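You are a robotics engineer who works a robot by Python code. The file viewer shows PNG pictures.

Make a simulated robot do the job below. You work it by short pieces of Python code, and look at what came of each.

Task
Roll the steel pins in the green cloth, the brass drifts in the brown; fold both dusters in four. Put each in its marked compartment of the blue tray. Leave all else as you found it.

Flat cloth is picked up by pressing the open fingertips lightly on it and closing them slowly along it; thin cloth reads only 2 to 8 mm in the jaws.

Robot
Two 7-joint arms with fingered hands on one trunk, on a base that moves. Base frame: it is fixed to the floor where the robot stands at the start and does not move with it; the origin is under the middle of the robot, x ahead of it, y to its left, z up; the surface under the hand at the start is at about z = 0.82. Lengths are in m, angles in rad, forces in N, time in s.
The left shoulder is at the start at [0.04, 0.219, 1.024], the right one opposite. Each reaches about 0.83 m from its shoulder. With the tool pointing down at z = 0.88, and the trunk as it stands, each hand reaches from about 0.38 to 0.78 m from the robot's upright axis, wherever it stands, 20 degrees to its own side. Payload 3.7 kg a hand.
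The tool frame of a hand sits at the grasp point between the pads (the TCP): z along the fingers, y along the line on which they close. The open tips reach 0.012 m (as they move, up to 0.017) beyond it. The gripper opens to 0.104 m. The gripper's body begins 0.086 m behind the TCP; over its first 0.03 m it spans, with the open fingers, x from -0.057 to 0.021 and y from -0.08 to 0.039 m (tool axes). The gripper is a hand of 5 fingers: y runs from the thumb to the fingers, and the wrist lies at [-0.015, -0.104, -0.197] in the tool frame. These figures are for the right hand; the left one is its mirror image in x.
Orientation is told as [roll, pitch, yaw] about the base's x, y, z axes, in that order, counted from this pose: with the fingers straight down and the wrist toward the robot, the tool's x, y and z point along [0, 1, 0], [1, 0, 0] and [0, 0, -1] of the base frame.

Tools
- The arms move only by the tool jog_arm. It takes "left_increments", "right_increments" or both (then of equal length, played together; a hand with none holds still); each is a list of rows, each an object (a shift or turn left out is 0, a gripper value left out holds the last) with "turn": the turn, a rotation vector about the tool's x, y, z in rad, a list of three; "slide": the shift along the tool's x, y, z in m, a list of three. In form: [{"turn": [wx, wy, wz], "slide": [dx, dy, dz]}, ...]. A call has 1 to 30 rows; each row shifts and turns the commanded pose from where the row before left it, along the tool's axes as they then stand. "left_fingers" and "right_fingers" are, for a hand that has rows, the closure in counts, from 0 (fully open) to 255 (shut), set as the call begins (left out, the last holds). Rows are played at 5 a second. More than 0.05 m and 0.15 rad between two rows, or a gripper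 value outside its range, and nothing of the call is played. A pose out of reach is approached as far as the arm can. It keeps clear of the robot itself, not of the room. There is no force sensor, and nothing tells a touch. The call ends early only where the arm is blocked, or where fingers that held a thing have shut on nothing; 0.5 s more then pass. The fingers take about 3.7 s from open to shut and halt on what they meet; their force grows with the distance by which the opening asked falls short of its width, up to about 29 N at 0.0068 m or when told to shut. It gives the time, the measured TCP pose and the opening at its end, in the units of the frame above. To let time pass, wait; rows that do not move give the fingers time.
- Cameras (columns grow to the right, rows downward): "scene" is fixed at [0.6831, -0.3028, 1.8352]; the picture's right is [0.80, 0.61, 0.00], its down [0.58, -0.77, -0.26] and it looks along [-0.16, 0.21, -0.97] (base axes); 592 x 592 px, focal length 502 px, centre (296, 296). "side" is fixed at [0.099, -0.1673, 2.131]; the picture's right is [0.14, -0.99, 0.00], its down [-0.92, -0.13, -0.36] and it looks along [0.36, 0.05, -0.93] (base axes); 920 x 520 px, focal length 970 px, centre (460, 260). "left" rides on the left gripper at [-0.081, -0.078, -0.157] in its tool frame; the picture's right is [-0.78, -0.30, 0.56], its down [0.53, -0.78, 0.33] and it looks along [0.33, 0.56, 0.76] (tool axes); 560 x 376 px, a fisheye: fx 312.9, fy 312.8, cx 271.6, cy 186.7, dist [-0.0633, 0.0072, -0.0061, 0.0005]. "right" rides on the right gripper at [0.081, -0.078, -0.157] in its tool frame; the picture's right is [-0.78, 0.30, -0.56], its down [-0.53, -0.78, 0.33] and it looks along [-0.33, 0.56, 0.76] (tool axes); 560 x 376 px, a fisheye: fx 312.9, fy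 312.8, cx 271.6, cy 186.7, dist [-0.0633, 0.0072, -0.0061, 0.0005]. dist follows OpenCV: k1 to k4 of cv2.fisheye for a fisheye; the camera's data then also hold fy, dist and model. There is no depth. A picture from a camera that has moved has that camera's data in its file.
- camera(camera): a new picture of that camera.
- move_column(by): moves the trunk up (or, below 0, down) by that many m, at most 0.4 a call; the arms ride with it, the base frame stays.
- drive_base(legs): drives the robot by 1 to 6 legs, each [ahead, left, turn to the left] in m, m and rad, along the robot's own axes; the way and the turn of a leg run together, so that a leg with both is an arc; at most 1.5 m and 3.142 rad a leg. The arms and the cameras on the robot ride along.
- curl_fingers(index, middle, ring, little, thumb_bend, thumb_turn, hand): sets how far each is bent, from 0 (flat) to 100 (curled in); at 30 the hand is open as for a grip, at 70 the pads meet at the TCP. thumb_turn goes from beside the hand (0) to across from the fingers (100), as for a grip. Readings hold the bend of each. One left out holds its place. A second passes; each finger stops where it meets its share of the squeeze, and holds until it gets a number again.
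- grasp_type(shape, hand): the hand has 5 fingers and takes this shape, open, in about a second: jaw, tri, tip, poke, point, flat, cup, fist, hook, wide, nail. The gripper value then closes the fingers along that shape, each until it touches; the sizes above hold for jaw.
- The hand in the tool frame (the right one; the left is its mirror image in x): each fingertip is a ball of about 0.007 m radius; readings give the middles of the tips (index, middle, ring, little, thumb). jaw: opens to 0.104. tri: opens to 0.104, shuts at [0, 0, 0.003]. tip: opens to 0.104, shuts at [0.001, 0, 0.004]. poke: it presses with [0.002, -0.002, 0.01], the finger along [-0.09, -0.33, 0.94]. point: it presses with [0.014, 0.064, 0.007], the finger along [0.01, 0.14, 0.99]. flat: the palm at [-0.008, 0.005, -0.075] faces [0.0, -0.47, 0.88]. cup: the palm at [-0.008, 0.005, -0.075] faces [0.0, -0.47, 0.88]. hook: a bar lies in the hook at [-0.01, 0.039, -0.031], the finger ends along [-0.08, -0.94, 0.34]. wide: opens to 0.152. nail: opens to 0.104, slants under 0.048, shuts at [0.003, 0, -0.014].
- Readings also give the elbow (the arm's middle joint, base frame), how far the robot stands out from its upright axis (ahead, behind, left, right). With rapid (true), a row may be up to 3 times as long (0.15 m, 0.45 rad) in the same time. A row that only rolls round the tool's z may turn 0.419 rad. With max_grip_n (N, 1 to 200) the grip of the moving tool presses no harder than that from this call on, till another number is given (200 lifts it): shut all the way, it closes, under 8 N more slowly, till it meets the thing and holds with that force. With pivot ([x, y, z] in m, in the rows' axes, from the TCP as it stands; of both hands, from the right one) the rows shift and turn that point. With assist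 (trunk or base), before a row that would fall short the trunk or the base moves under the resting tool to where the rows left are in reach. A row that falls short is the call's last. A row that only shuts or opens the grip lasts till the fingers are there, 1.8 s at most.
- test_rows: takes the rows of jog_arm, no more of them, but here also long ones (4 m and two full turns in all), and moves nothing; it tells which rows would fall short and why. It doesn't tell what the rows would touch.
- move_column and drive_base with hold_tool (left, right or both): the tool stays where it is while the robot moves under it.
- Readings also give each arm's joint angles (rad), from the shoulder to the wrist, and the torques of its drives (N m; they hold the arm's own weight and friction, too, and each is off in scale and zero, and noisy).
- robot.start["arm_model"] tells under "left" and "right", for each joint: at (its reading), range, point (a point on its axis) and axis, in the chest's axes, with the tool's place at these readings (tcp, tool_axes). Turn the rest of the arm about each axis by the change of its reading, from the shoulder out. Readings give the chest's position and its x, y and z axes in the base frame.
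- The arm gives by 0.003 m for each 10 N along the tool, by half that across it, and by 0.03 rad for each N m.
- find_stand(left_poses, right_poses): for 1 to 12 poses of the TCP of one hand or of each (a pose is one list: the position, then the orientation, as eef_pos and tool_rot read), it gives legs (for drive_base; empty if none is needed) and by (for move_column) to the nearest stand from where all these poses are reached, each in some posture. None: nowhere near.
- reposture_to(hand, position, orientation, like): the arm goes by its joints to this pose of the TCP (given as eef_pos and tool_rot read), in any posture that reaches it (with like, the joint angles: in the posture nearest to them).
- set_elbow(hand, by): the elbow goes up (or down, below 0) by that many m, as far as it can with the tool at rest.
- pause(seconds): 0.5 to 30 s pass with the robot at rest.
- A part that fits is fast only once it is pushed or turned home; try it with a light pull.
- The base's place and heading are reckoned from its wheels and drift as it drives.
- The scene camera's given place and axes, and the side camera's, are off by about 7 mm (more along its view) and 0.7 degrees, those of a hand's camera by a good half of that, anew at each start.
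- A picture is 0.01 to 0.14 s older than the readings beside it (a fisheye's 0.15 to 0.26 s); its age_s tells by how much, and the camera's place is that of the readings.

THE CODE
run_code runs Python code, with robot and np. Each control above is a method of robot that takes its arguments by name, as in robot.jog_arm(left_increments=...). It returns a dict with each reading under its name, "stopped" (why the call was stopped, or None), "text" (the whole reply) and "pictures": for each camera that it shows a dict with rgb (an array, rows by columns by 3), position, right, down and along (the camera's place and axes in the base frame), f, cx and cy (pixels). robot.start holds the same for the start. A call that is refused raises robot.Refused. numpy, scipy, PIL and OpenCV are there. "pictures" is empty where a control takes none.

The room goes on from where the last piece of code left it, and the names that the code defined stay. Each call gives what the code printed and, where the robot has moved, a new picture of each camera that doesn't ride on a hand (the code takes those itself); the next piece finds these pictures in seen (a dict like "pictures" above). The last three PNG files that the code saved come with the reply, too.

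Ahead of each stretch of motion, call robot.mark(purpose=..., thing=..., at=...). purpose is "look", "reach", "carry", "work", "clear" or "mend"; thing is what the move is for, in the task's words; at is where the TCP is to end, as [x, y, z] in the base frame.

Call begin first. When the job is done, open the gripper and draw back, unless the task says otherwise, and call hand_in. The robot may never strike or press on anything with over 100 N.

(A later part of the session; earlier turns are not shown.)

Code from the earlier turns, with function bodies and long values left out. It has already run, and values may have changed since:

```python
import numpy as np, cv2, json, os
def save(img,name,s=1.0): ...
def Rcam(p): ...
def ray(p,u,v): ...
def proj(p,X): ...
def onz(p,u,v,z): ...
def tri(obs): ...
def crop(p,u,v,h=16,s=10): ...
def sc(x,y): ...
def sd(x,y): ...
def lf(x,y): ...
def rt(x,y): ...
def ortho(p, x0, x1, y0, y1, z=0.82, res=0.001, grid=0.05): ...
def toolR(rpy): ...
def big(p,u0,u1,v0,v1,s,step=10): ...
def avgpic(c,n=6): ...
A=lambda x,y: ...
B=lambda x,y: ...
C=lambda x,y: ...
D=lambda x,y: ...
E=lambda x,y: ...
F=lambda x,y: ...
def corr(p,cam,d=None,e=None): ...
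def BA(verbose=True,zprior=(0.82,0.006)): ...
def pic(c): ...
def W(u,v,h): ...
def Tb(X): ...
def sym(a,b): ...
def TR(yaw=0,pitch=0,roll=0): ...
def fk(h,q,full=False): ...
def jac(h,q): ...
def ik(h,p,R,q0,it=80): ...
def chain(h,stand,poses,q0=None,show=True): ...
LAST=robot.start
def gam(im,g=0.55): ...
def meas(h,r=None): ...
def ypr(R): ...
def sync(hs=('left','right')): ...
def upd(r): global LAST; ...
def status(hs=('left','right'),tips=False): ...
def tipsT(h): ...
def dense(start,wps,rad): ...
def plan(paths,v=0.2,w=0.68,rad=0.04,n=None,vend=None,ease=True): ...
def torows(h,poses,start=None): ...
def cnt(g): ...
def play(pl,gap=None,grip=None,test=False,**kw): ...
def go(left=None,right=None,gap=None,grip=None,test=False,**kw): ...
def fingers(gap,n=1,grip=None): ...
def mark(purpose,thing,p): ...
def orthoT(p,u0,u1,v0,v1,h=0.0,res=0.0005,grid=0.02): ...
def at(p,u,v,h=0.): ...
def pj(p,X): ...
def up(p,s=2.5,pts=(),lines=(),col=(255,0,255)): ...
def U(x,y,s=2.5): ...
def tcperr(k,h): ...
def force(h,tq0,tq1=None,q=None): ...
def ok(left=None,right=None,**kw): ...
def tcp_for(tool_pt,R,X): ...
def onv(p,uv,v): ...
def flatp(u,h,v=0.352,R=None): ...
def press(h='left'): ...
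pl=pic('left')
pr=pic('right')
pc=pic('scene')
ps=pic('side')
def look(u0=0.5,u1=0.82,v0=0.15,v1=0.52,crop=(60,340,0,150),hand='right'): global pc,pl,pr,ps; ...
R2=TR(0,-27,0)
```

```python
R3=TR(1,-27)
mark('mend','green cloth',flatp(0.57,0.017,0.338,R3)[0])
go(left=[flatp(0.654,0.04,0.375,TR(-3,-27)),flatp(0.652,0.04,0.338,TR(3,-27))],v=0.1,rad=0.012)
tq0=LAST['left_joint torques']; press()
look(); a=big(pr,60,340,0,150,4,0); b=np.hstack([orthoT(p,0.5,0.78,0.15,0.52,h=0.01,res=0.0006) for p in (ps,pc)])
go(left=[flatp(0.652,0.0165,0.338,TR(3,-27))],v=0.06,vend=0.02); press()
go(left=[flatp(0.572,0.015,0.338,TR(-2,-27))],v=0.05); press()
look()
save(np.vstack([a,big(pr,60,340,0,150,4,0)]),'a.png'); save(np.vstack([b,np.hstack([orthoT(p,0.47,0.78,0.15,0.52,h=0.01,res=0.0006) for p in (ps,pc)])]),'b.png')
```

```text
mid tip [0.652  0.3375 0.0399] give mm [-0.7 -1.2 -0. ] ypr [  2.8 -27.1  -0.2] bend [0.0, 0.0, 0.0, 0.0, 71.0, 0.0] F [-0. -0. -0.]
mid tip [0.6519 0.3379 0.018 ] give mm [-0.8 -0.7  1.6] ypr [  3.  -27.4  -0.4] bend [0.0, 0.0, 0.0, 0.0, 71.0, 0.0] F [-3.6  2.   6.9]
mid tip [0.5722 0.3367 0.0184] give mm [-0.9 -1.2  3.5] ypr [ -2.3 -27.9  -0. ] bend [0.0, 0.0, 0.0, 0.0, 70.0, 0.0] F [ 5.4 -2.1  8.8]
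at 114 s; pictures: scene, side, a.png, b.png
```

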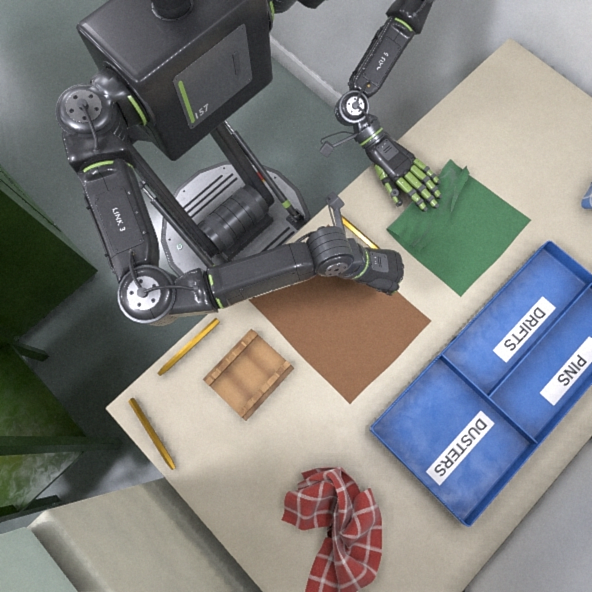

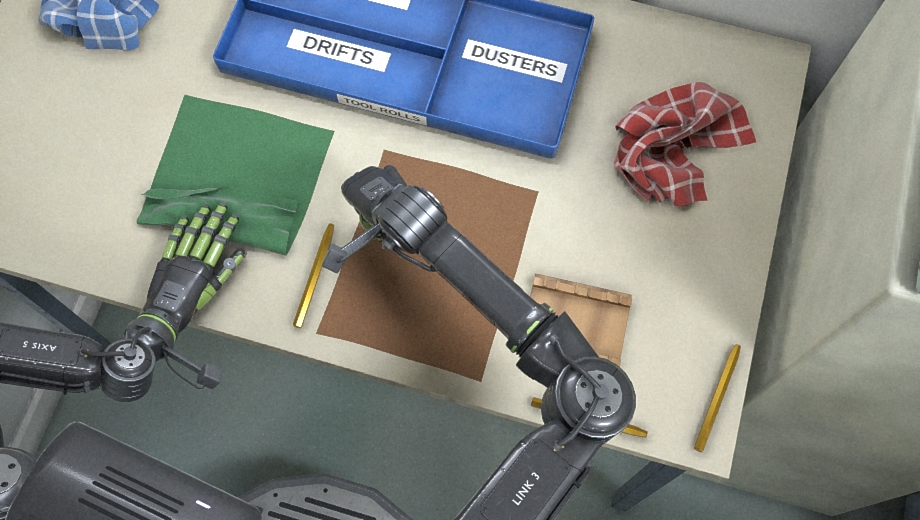

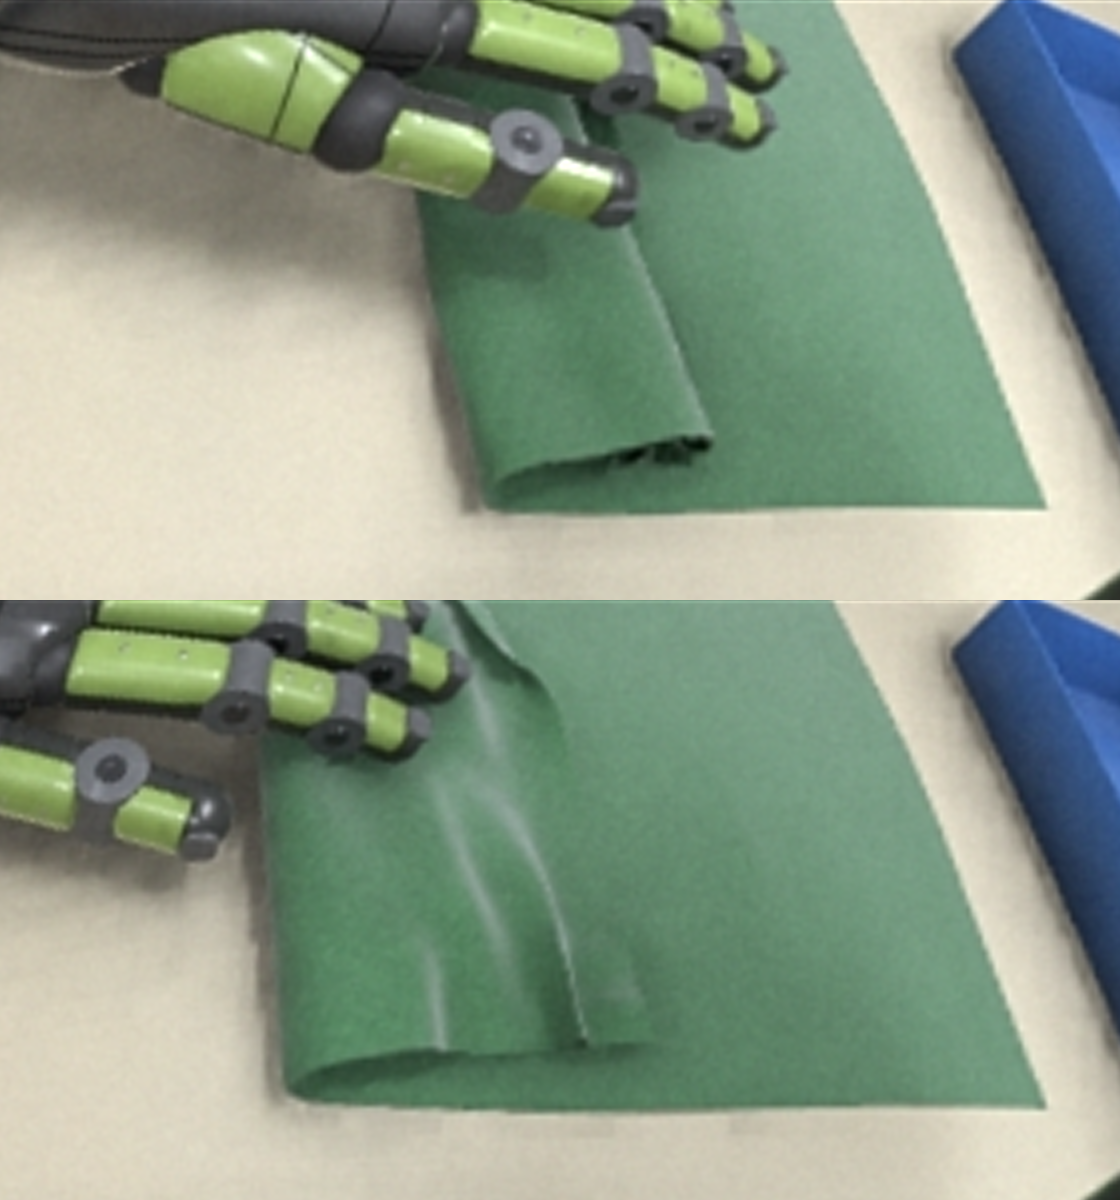

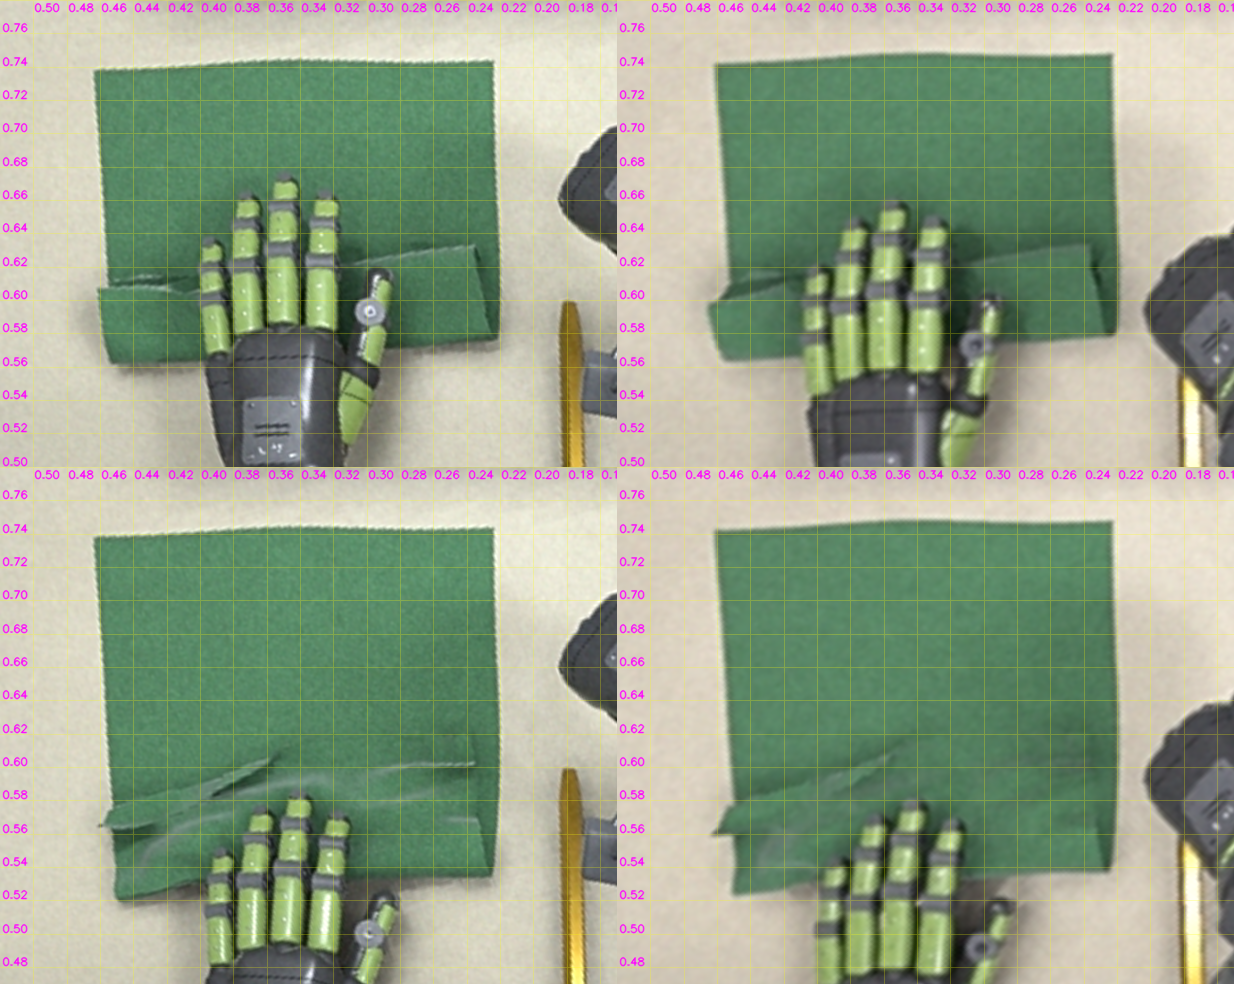

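```python
Lw=[flatp(0.572,0.035,0.338,TR(-2,-27)),flatp(0.597,0.035,0.325,TR(3,-27)),flatp(0.597,0.0155,0.325,TR(3,-27))]
g,t=ok(left=Lw+[flatp(0.522,0.0145,0.325,TR(-5,-27))])
if g:
    mark('mend','green cloth',flatp(0.522,0.017,0.325)[0])
    go(left=Lw,v=0.08,rad=0.01,vend=0.03); press()
    go(left=[flatp(0.527,0.0145,0.325,TR(-5,-27))],v=0.05); press()
    look(u0=0.44,u1=0.78,crop=(20,300,0,150))
```

```text
mid tip [0.5967 0.3247 0.0151] give mm [-0.9 -0.4  0.6] ypr [  3.1 -27.3  -0.5] bend [1.0, 0.0, 0.0, 0.0, 70.0, 0.0] F [ 2.1 -0.2  6.1]
mid tip [0.5272 0.3239 0.0197] give mm [-1.  -1.1  4.5] ypr [ -5.  -28.3   0. ] bend [0.0, 0.0, 1.0, 4.0, 70.0, 0.0] F [13.2 -4.8  8.8]
at 119 s; pictures: scene, side, a.png, b.png
```

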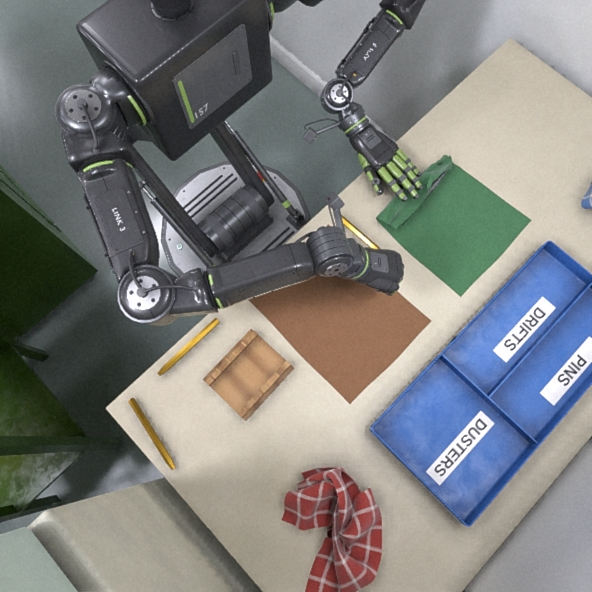

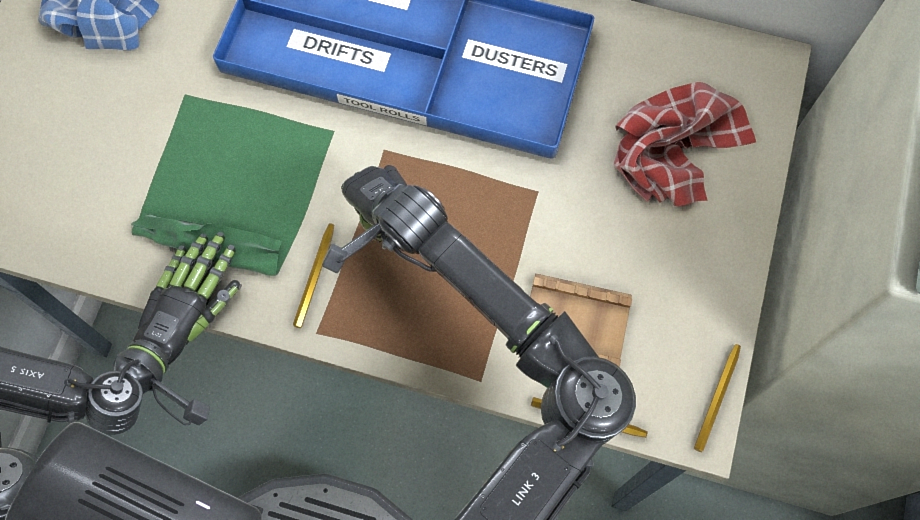

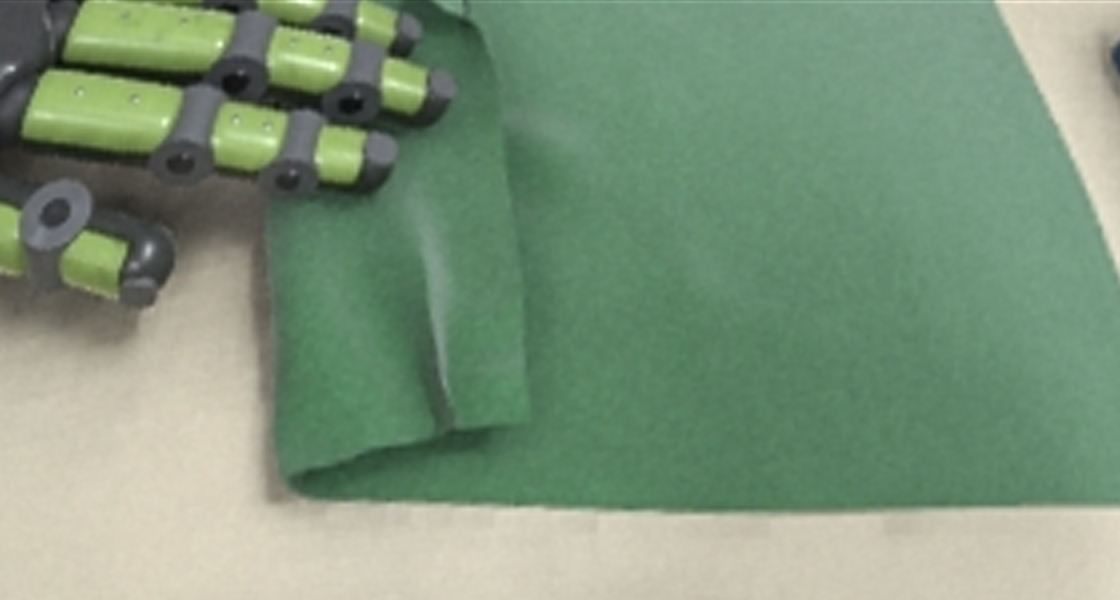

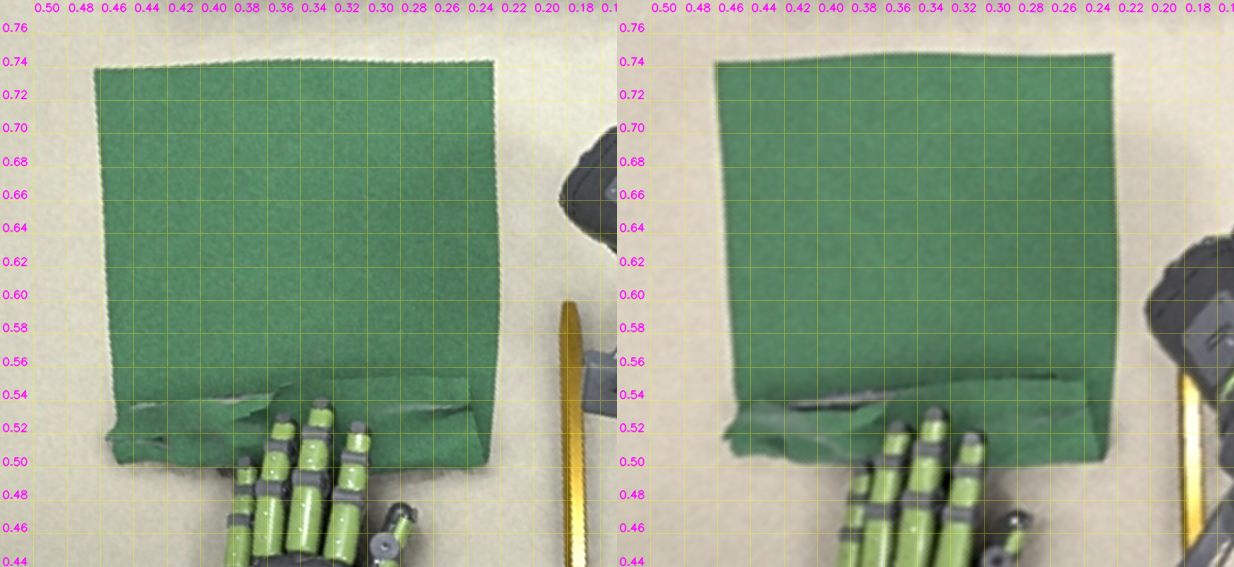

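```python
mark('work','green cloth',flatp(0.557,0.017,0.328)[0])
go(left=[flatp(0.557,0.016,0.327,TR(-5,-27))],v=0.05); press()
mark('reach','green cloth',(0.535,0.343,0.06))
Lw=[flatp(0.557,0.05,0.33,TR(-4,-25)),((0.53,0.343,0.06),TR(-1,0))]
go(left=Lw,v=0.12,rad=0.02)
upd(robot.grasp_type(shape='jaw',hand='left')); upd(robot.pause(seconds=0.5))
status(['left'])
look(u0=0.44,u1=0.78,crop=(20,300,0,150))
save(up(pl,2),'c.png')
```

```text
mid tip [0.5567 0.3272 0.0169] give mm [-1.1 -0.4  1.6] ypr [ -5.1 -27.7   0.2] bend [0.0, 0.0, 2.0, 2.0, 70.0, 0.0] F [ 5.8 -0.2  8.9]
t 124.1 base [0.065 0.122] head 0.0 chest z 1.096
  left [0.5293 0.343  0.0587] [-1.1 -0.2 -0.1] meas-cmd mm [-0.7 -0.  -1.3] gap 0.0972 bend [32.0, 30.0, 30.0, 30.0, 34.0, 95.0] 
      elbow [0.27 0.61 0.27] q [1.517, 1.068, -1.58, 2.166, 0.92, -1.255, 1.189] tq [15.8, -0.71, 7.09, 2.84, -0.91, 0.55, -0.08]
at 124 s; pictures: scene, side, a.png, b.png, c.png
```

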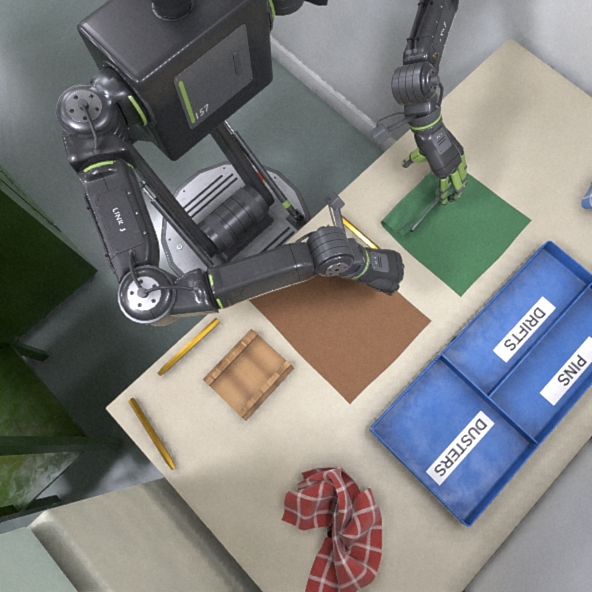

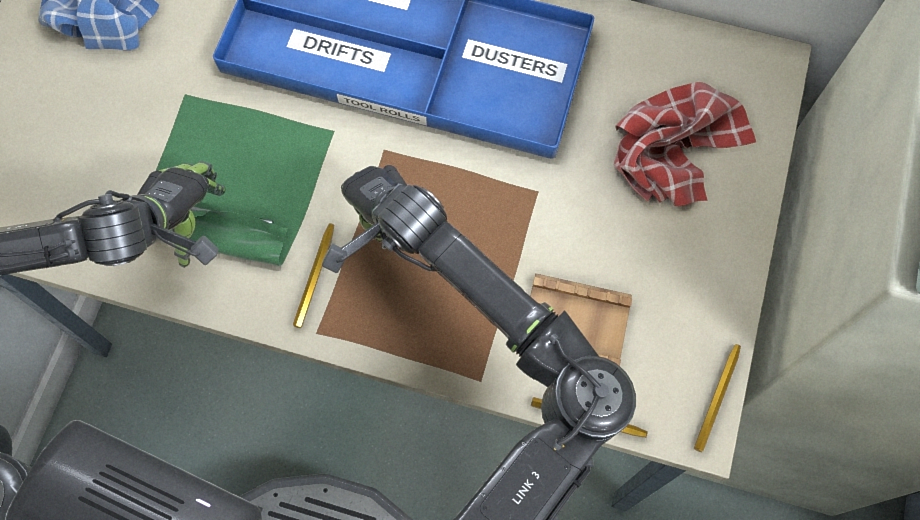

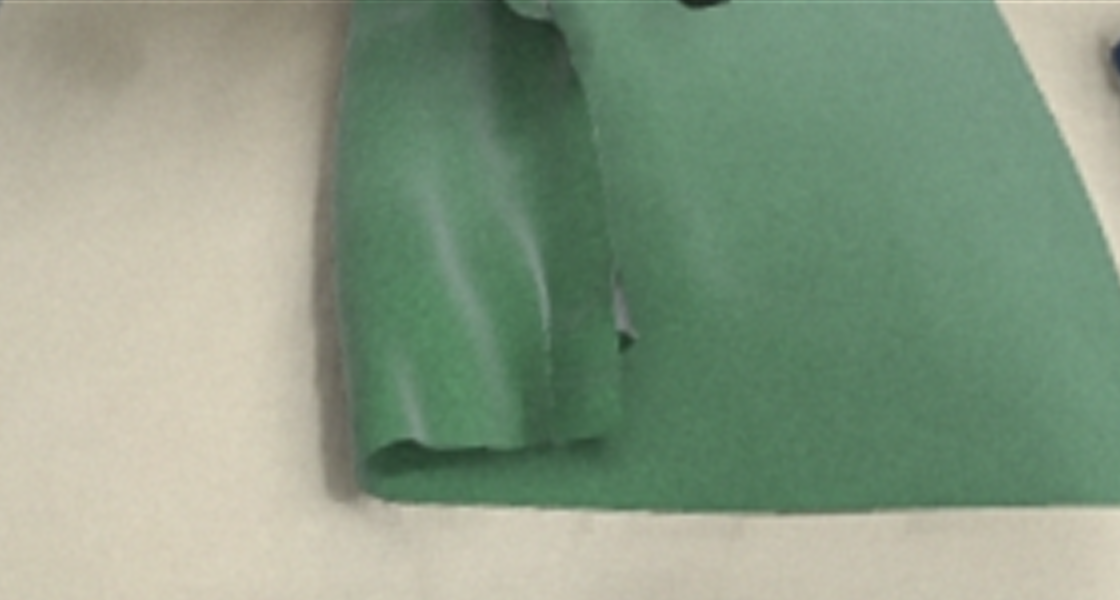

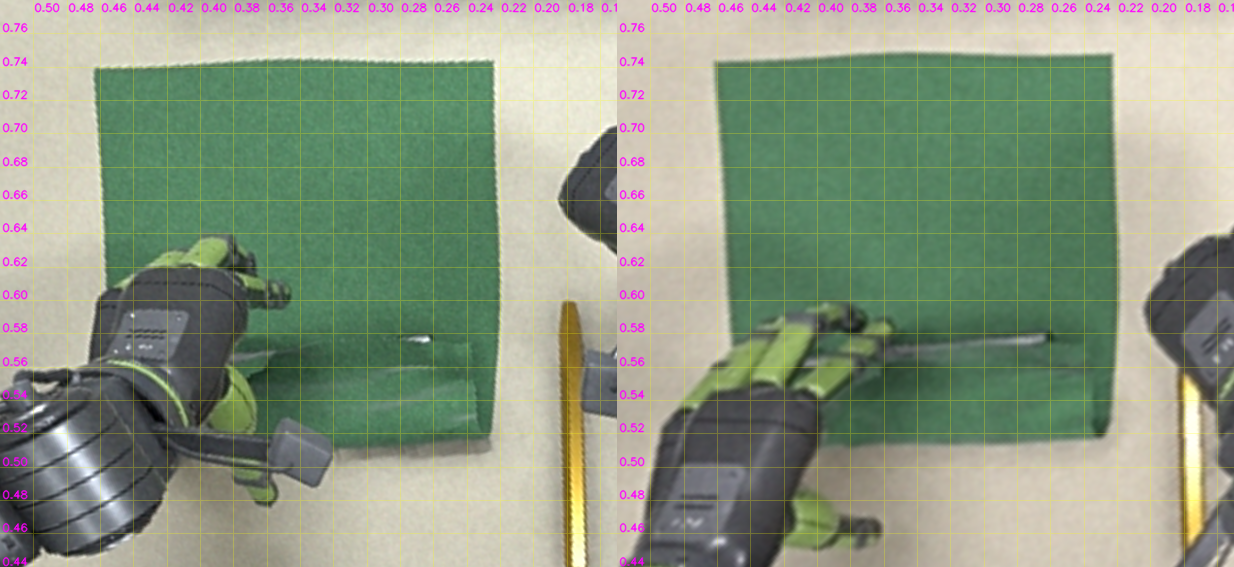

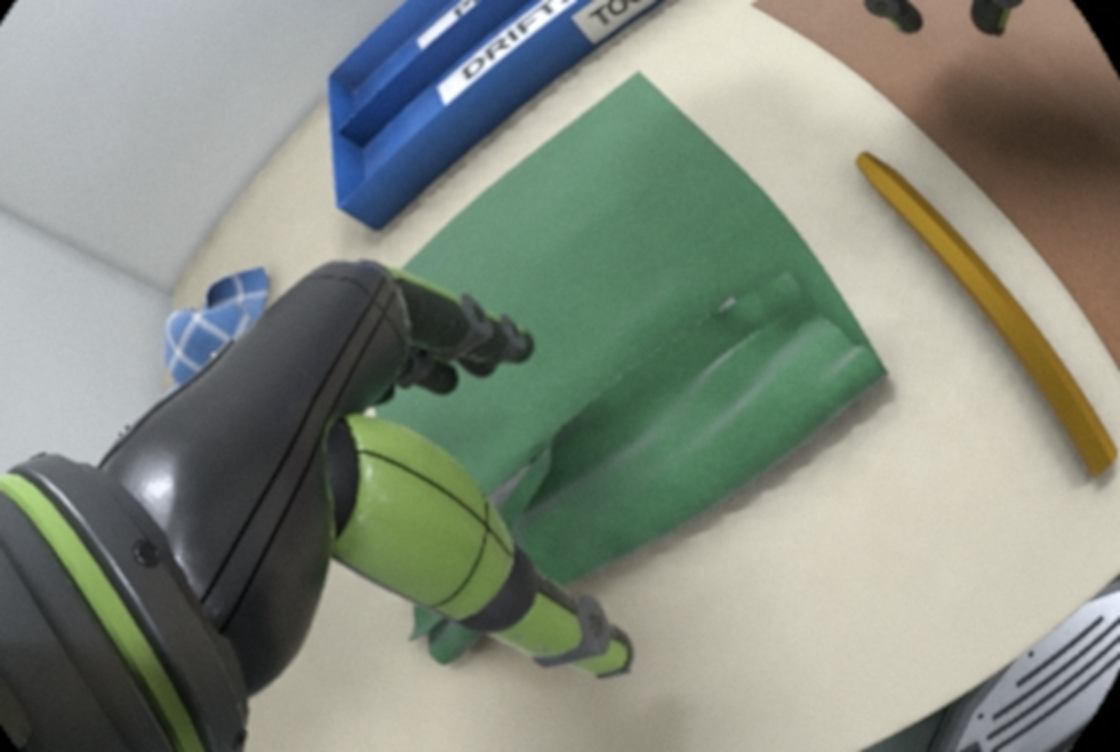

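```python
mark('mend','steel pins',(0.515,0.336,0.015))
go(left=[((0.546,0.336,0.035),TR(1,0)),((0.546,0.336,0.0165),TR(1,0))],v=0.08,rad=0.01)
status(['left'],tips=True)
um=np.mean(tipsT('left')[:2,0]); d=um-0.5715
go(left=[((0.546-d,0.336,0.0165),TR(1,0))],v=d/0.4+1e-4,ease=False)
status(['left'],tips=True)
upd(robot.pause(seconds=0.8))
look(u0=0.44,u1=0.78,crop=(20,300,0,150))
save(up(pl,2),'c.png')
```

```text
t 125.7 base [0.065 0.122] head 0.0 chest z 1.095
  left [0.5452 0.3364 0.0149] [ 0.9 -0.3  0.1] meas-cmd mm [-0.8  0.4 -1.6] gap 0.097 bend [32.0, 30.0, 30.0, 30.0, 34.0, 97.0] 
      elbow [0.29 0.6  0.25] q [1.45, 1.0, -1.648, 2.087, 0.799, -1.201, 1.272] tq [16.5, -0.59, 7.49, 3.08, -0.84, 0.4, -0.13]
      tips [[0.6004, 0.3304, 0.0114], [0.6041, 0.3484, 0.0109], [0.6057, 0.3651, 0.0156], [0.6026, 0.3802, 0.0344], [0.486, 0.3356, 0.0129]]
t 126.5 base [0.065 0.122] head 0.0 chest z 1.095
  left [0.5147 0.3362 0.0155] [ 0.7 -0.5  0.1] meas-cmd mm [-0.6  0.2 -1. ] gap 0.097 bend [32.0, 30.0, 30.0, 30.0, 34.0, 97.0] 
      elbow [0.27 0.61 0.25] q [1.431, 1.051, -1.644, 2.204, 0.761, -1.244, 1.325] tq [13.95, 0.16, 6.66, 3.18, -0.9, 0.4, -0.03]
      tips [[0.5699, 0.3301, 0.0121], [0.5737, 0.348, 0.0117], [0.5753, 0.3647, 0.0163], [0.5722, 0.3799, 0.0352], [0.4555, 0.3357, 0.0133]]
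at 128 s; pictures: scene, side, a.png, b.png, c.png
```

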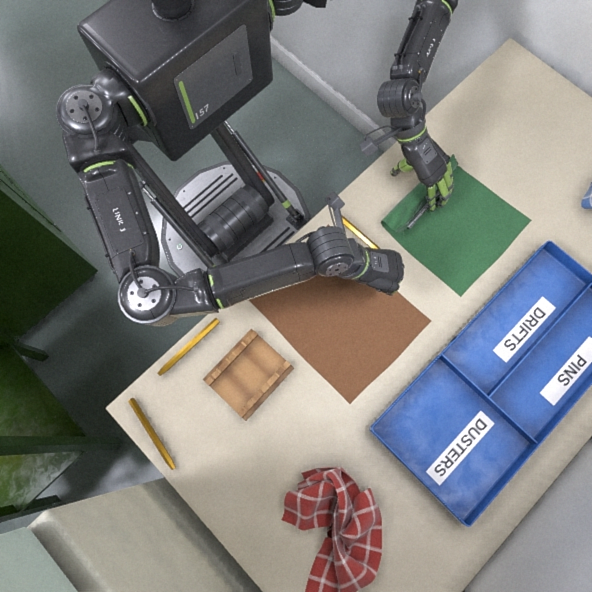

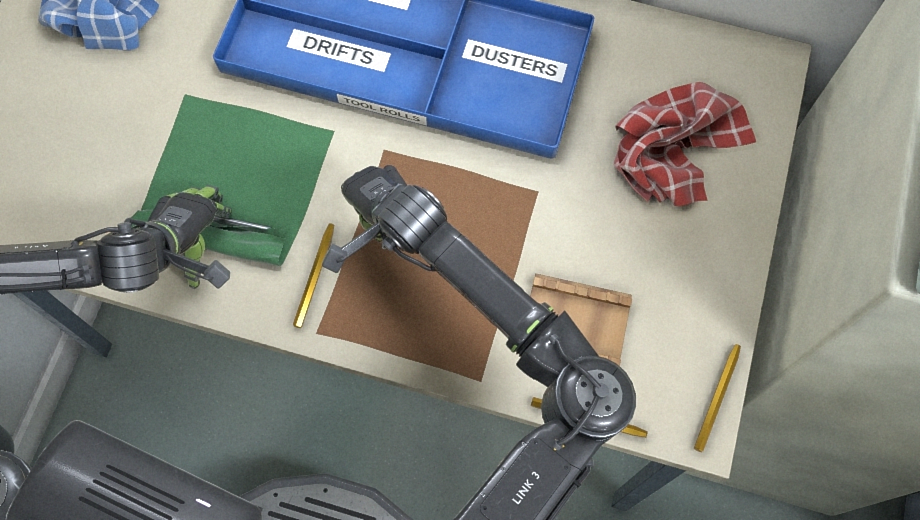

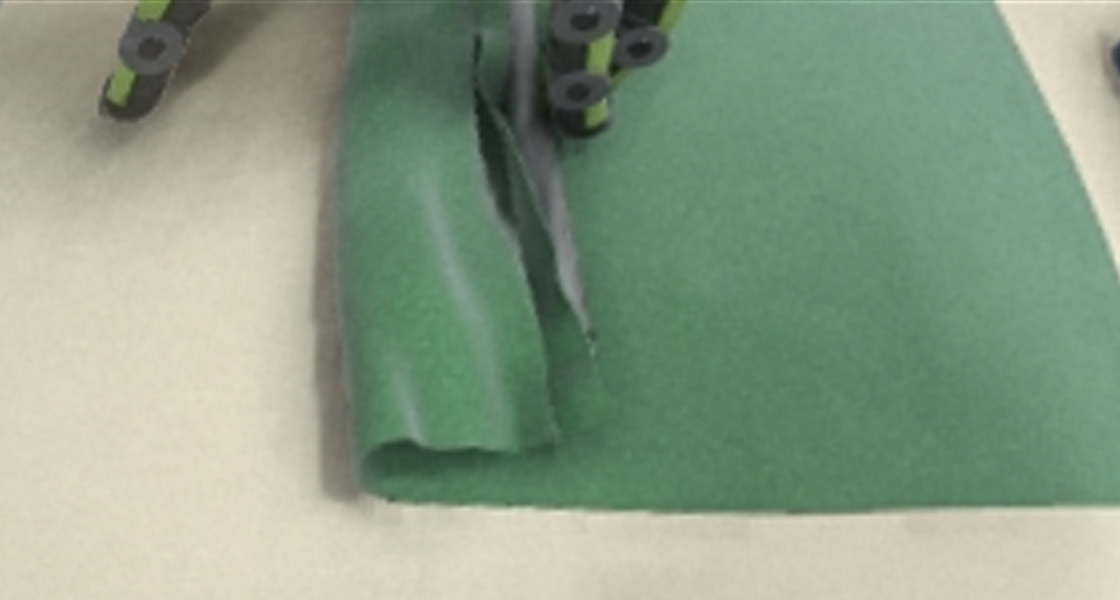

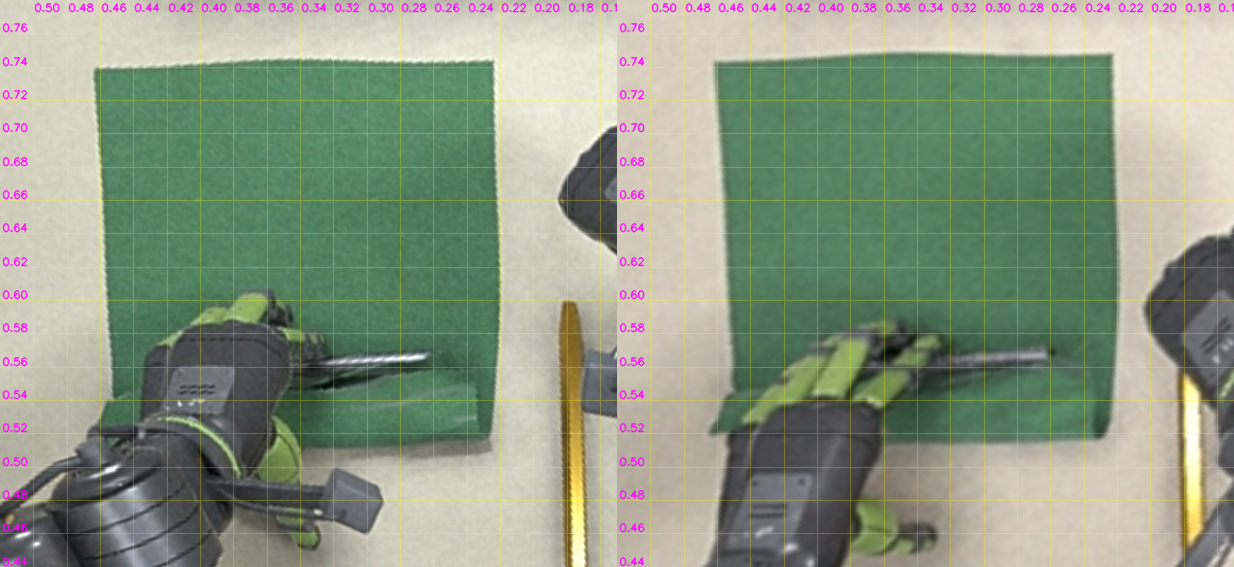

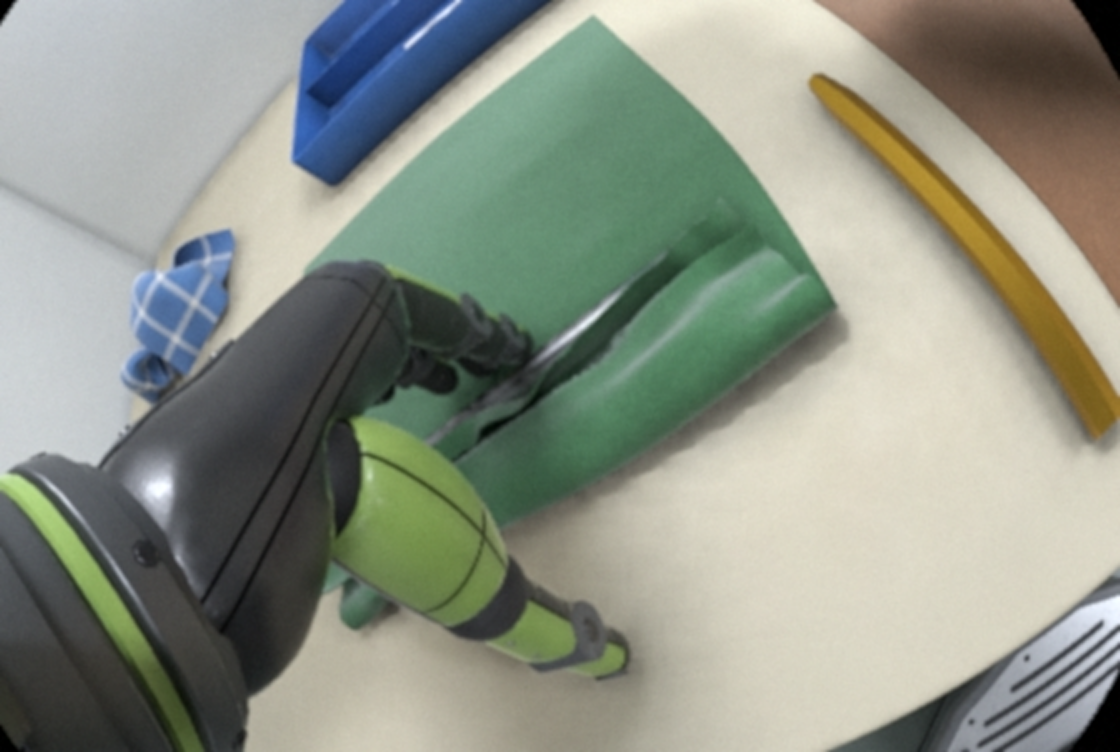

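```python
mark('work','green cloth',(0.535,0.338,0.015))
go(left=[((0.535,0.338,0.0158),TR(0,0))],v=0.0095,ease=False,n=12,gap={'left':0.028},grip=10)
status(['left'],tips=True)
look(u0=0.44,u1=0.78,crop=(20,300,0,150))
save(up(pl,2),'c.png')
```

```text
t 130.3 base [0.065 0.122] head 0.0 chest z 1.095
  left [0.5333 0.3378 0.0154] [-0.3 -0.2  0. ] meas-cmd mm [-1.7 -0.2 -0.4] gap 0.035 bend [54.0, 55.0, 58.0, 58.0, 60.0, 100.0] 
      elbow [0.28 0.6  0.25] q [1.435, 1.03, -1.634, 2.128, 0.796, -1.201, 1.26] tq [15.11, -0.95, 6.47, 2.36, -0.87, 0.37, -0.14]
      tips [[0.5616, 0.3318, 0.0113], [0.5605, 0.3489, 0.0128], [0.5566, 0.3657, 0.0148], [0.5581, 0.3806, 0.0274], [0.5141, 0.3381, 0.0125]]
at 131 s; pictures: scene, side, a.png, b.png, c.png
```

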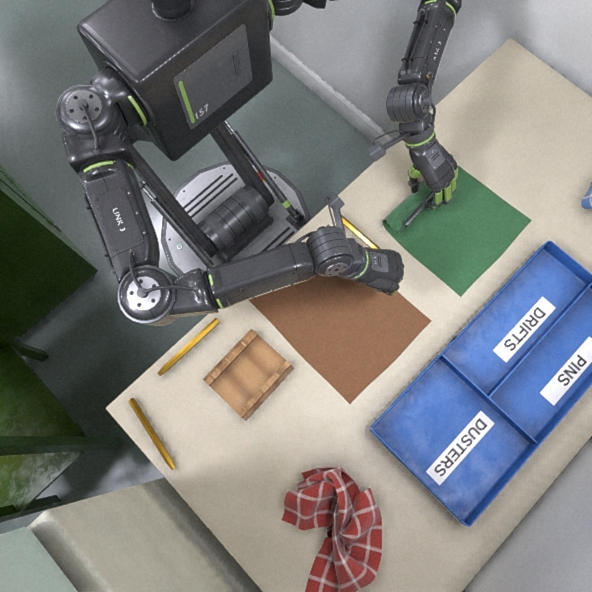

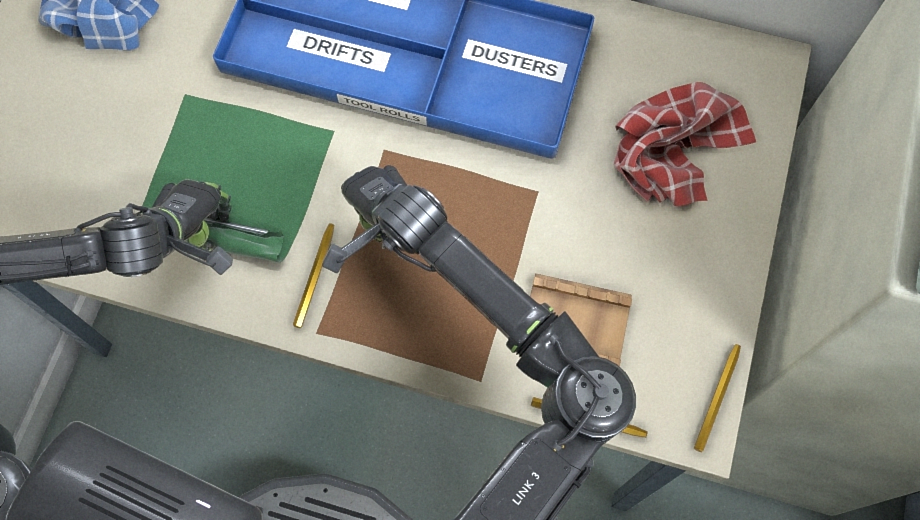

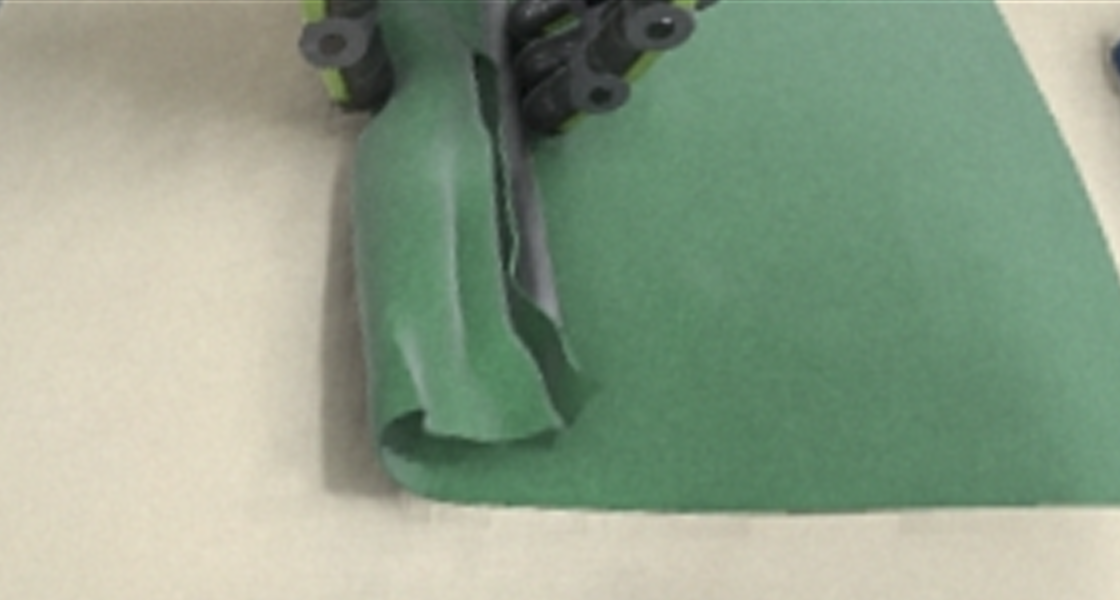

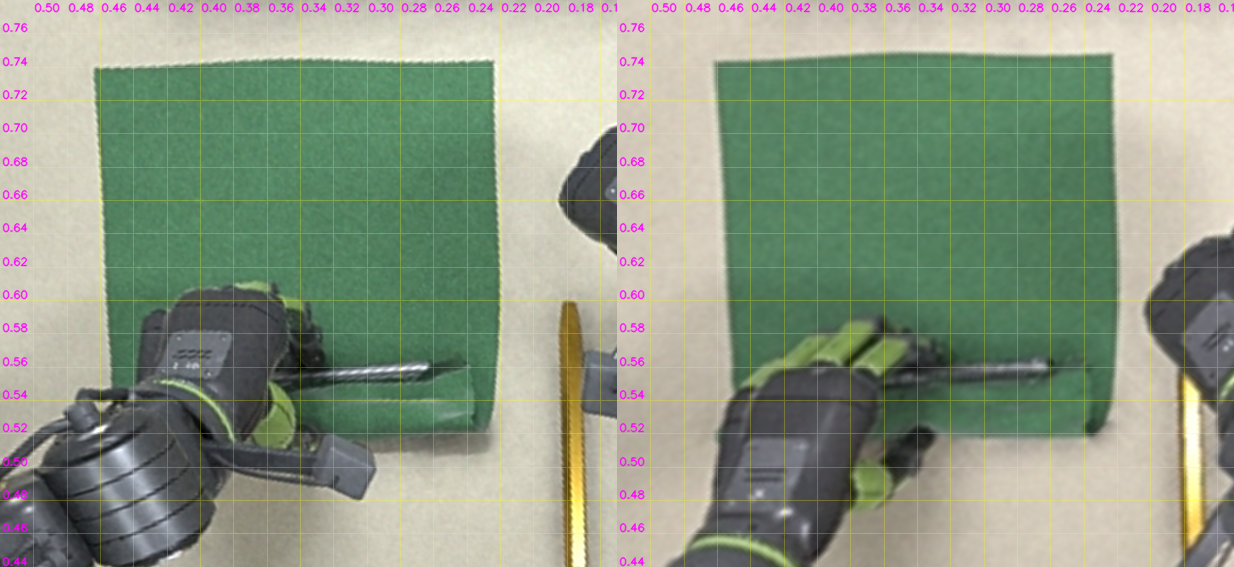

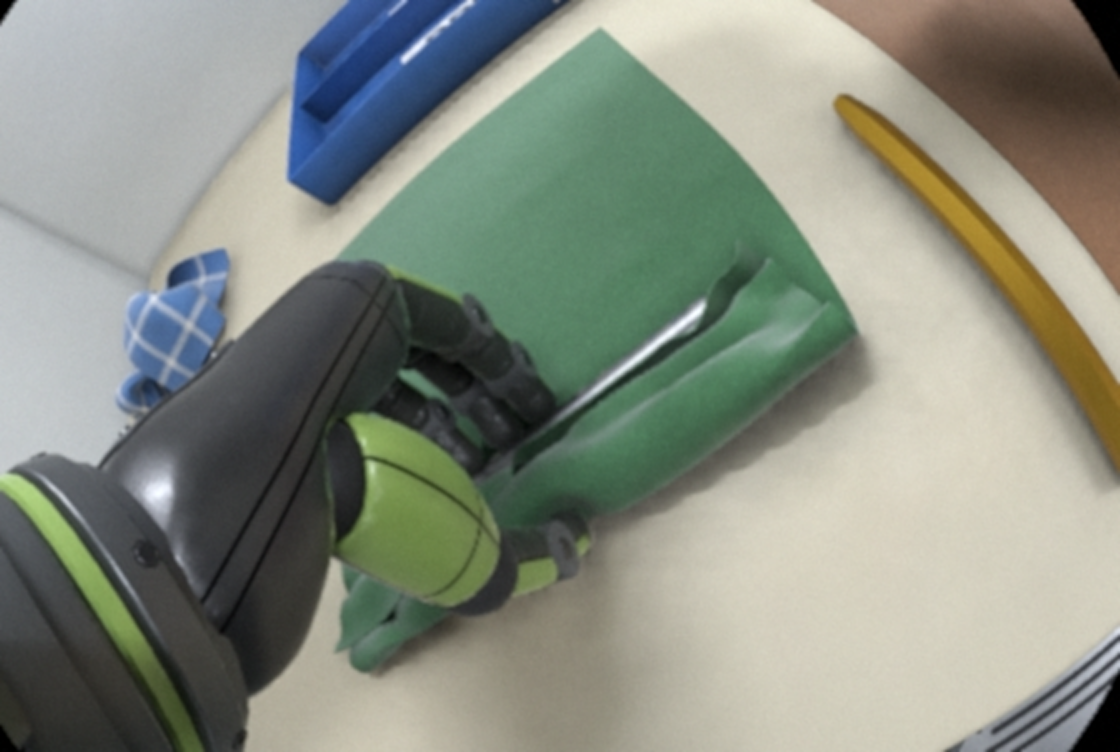

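```python
mark('clear','green cloth',(0.53,0.338,0.06))
go(left=[((0.537,0.338,0.0165),TR(0,0))],gap={'left':0.05},n=4)
go(left=[((0.537,0.338,0.05),TR(0,0)),((0.51,0.332,0.06),TR(0,-15))],v=0.12,rad=0.015)
upd(robot.grasp_type(shape='flat',hand='left'))
mark('reach','green cloth',flatp(0.57,0.04,0.338)[0])
go(left=[flatp(0.572,0.04,0.338,TR(0,-27))],v=0.1)
tq0=LAST['left_joint torques']; press()
look(u0=0.44,u1=0.78,crop=(20,300,0,150))
```

```text
mid tip [0.57   0.3373 0.0392] give mm [-2.4 -1.1 -1.3] ypr [  0.  -27.   -0.2] bend [0.0, 0.0, 1.0, 0.0, 70.0, 0.0] F [-0. -0. -0.]
at 137 s; pictures: scene, side, a.png, b.png
```

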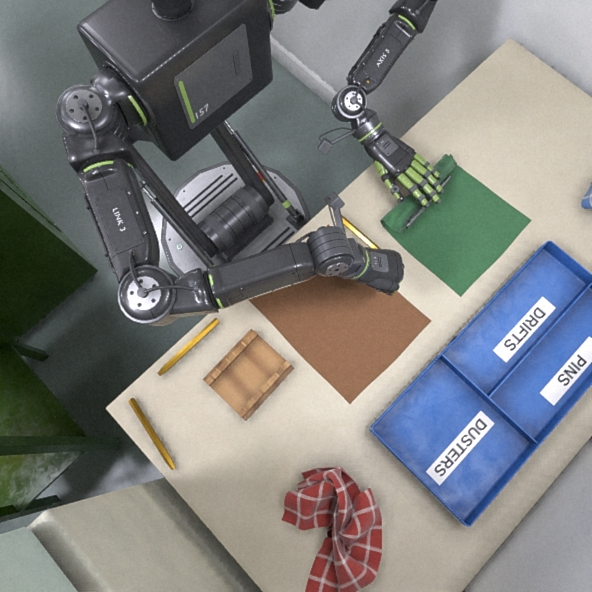

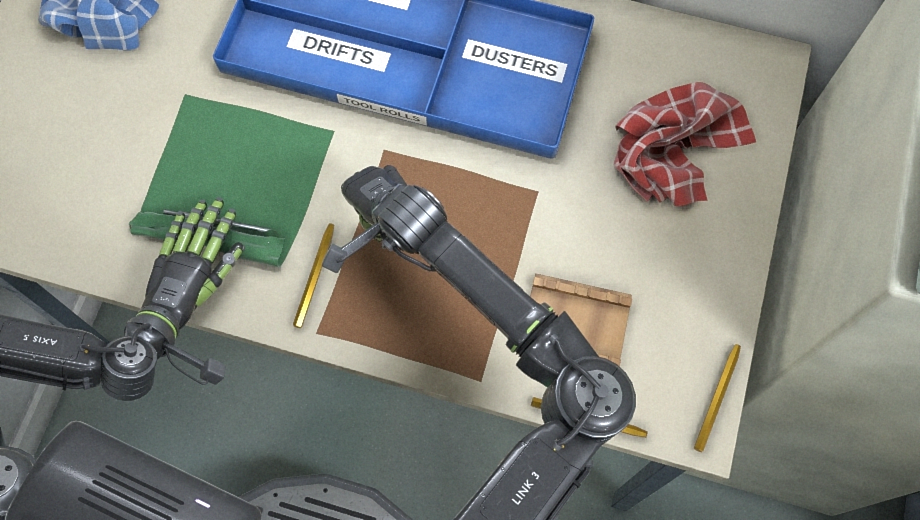

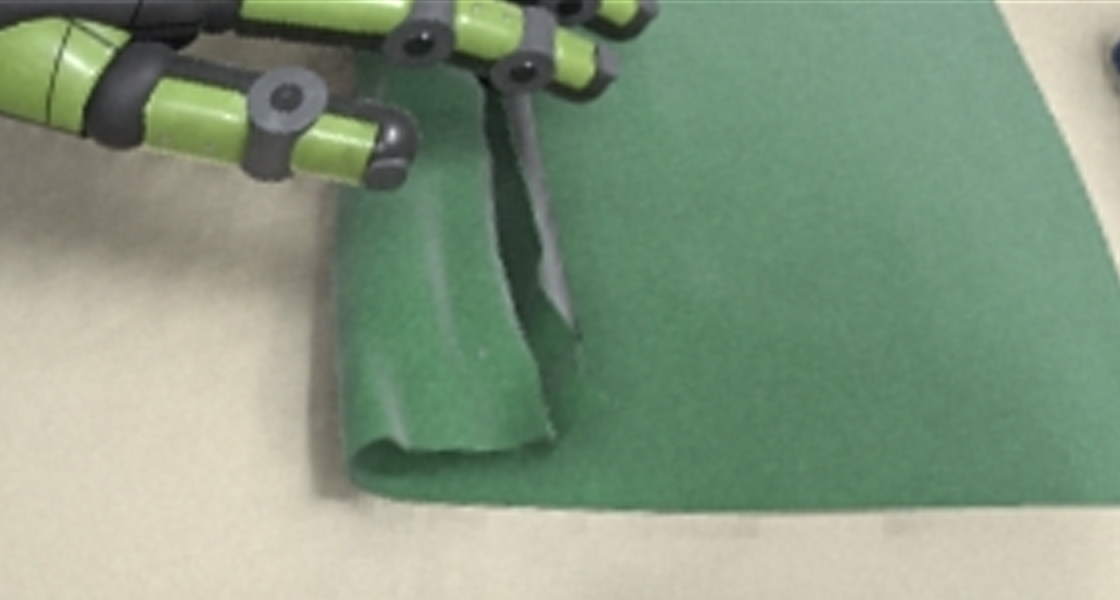

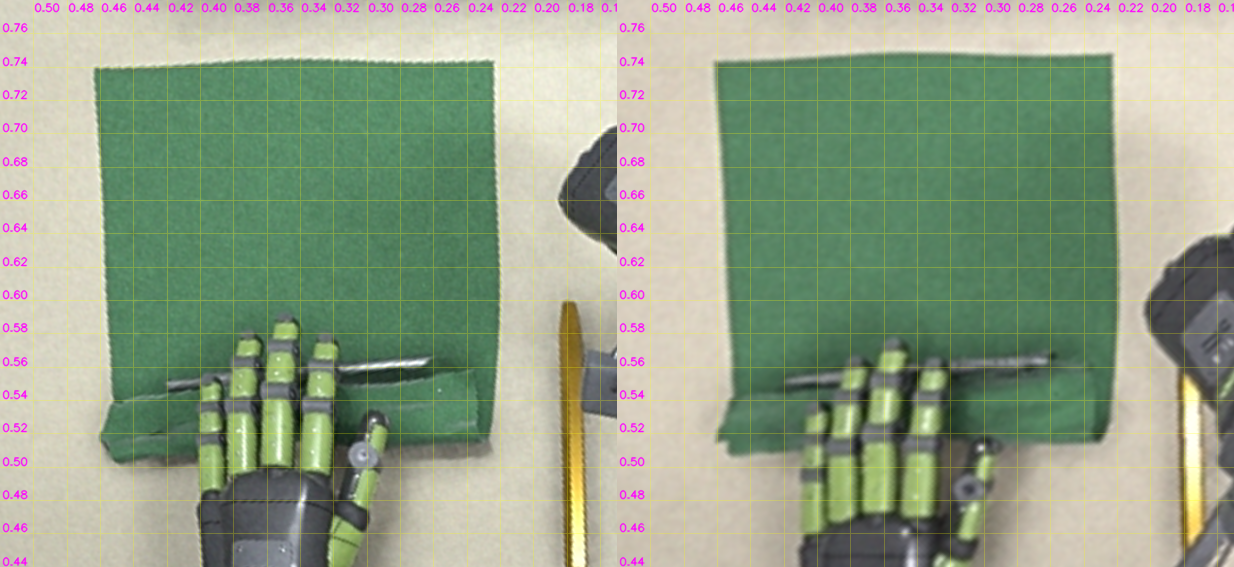

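```python
mark('work','green cloth',flatp(0.635,0.018,0.35)[0])
go(left=[flatp(0.566,0.027,0.35,TR(2,-27)),flatp(0.584,0.0175,0.35,TR(1,-27)),flatp(0.63,0.017,0.348,TR(-3,-27))],v=0.045,rad=0.006); press()
look(u0=0.46,u1=0.78,crop=(20,300,0,150))
```

```text
mid tip [0.629  0.3477 0.0196] give mm [-1.5 -0.7  2. ] ypr [ -3.  -27.4  -0.5] bend [0.0, 0.0, 1.0, 0.0, 33.0, 2.0] F [-3.3  0.7  6.3]
at 139 s; pictures: scene, side, a.png, b.png
```

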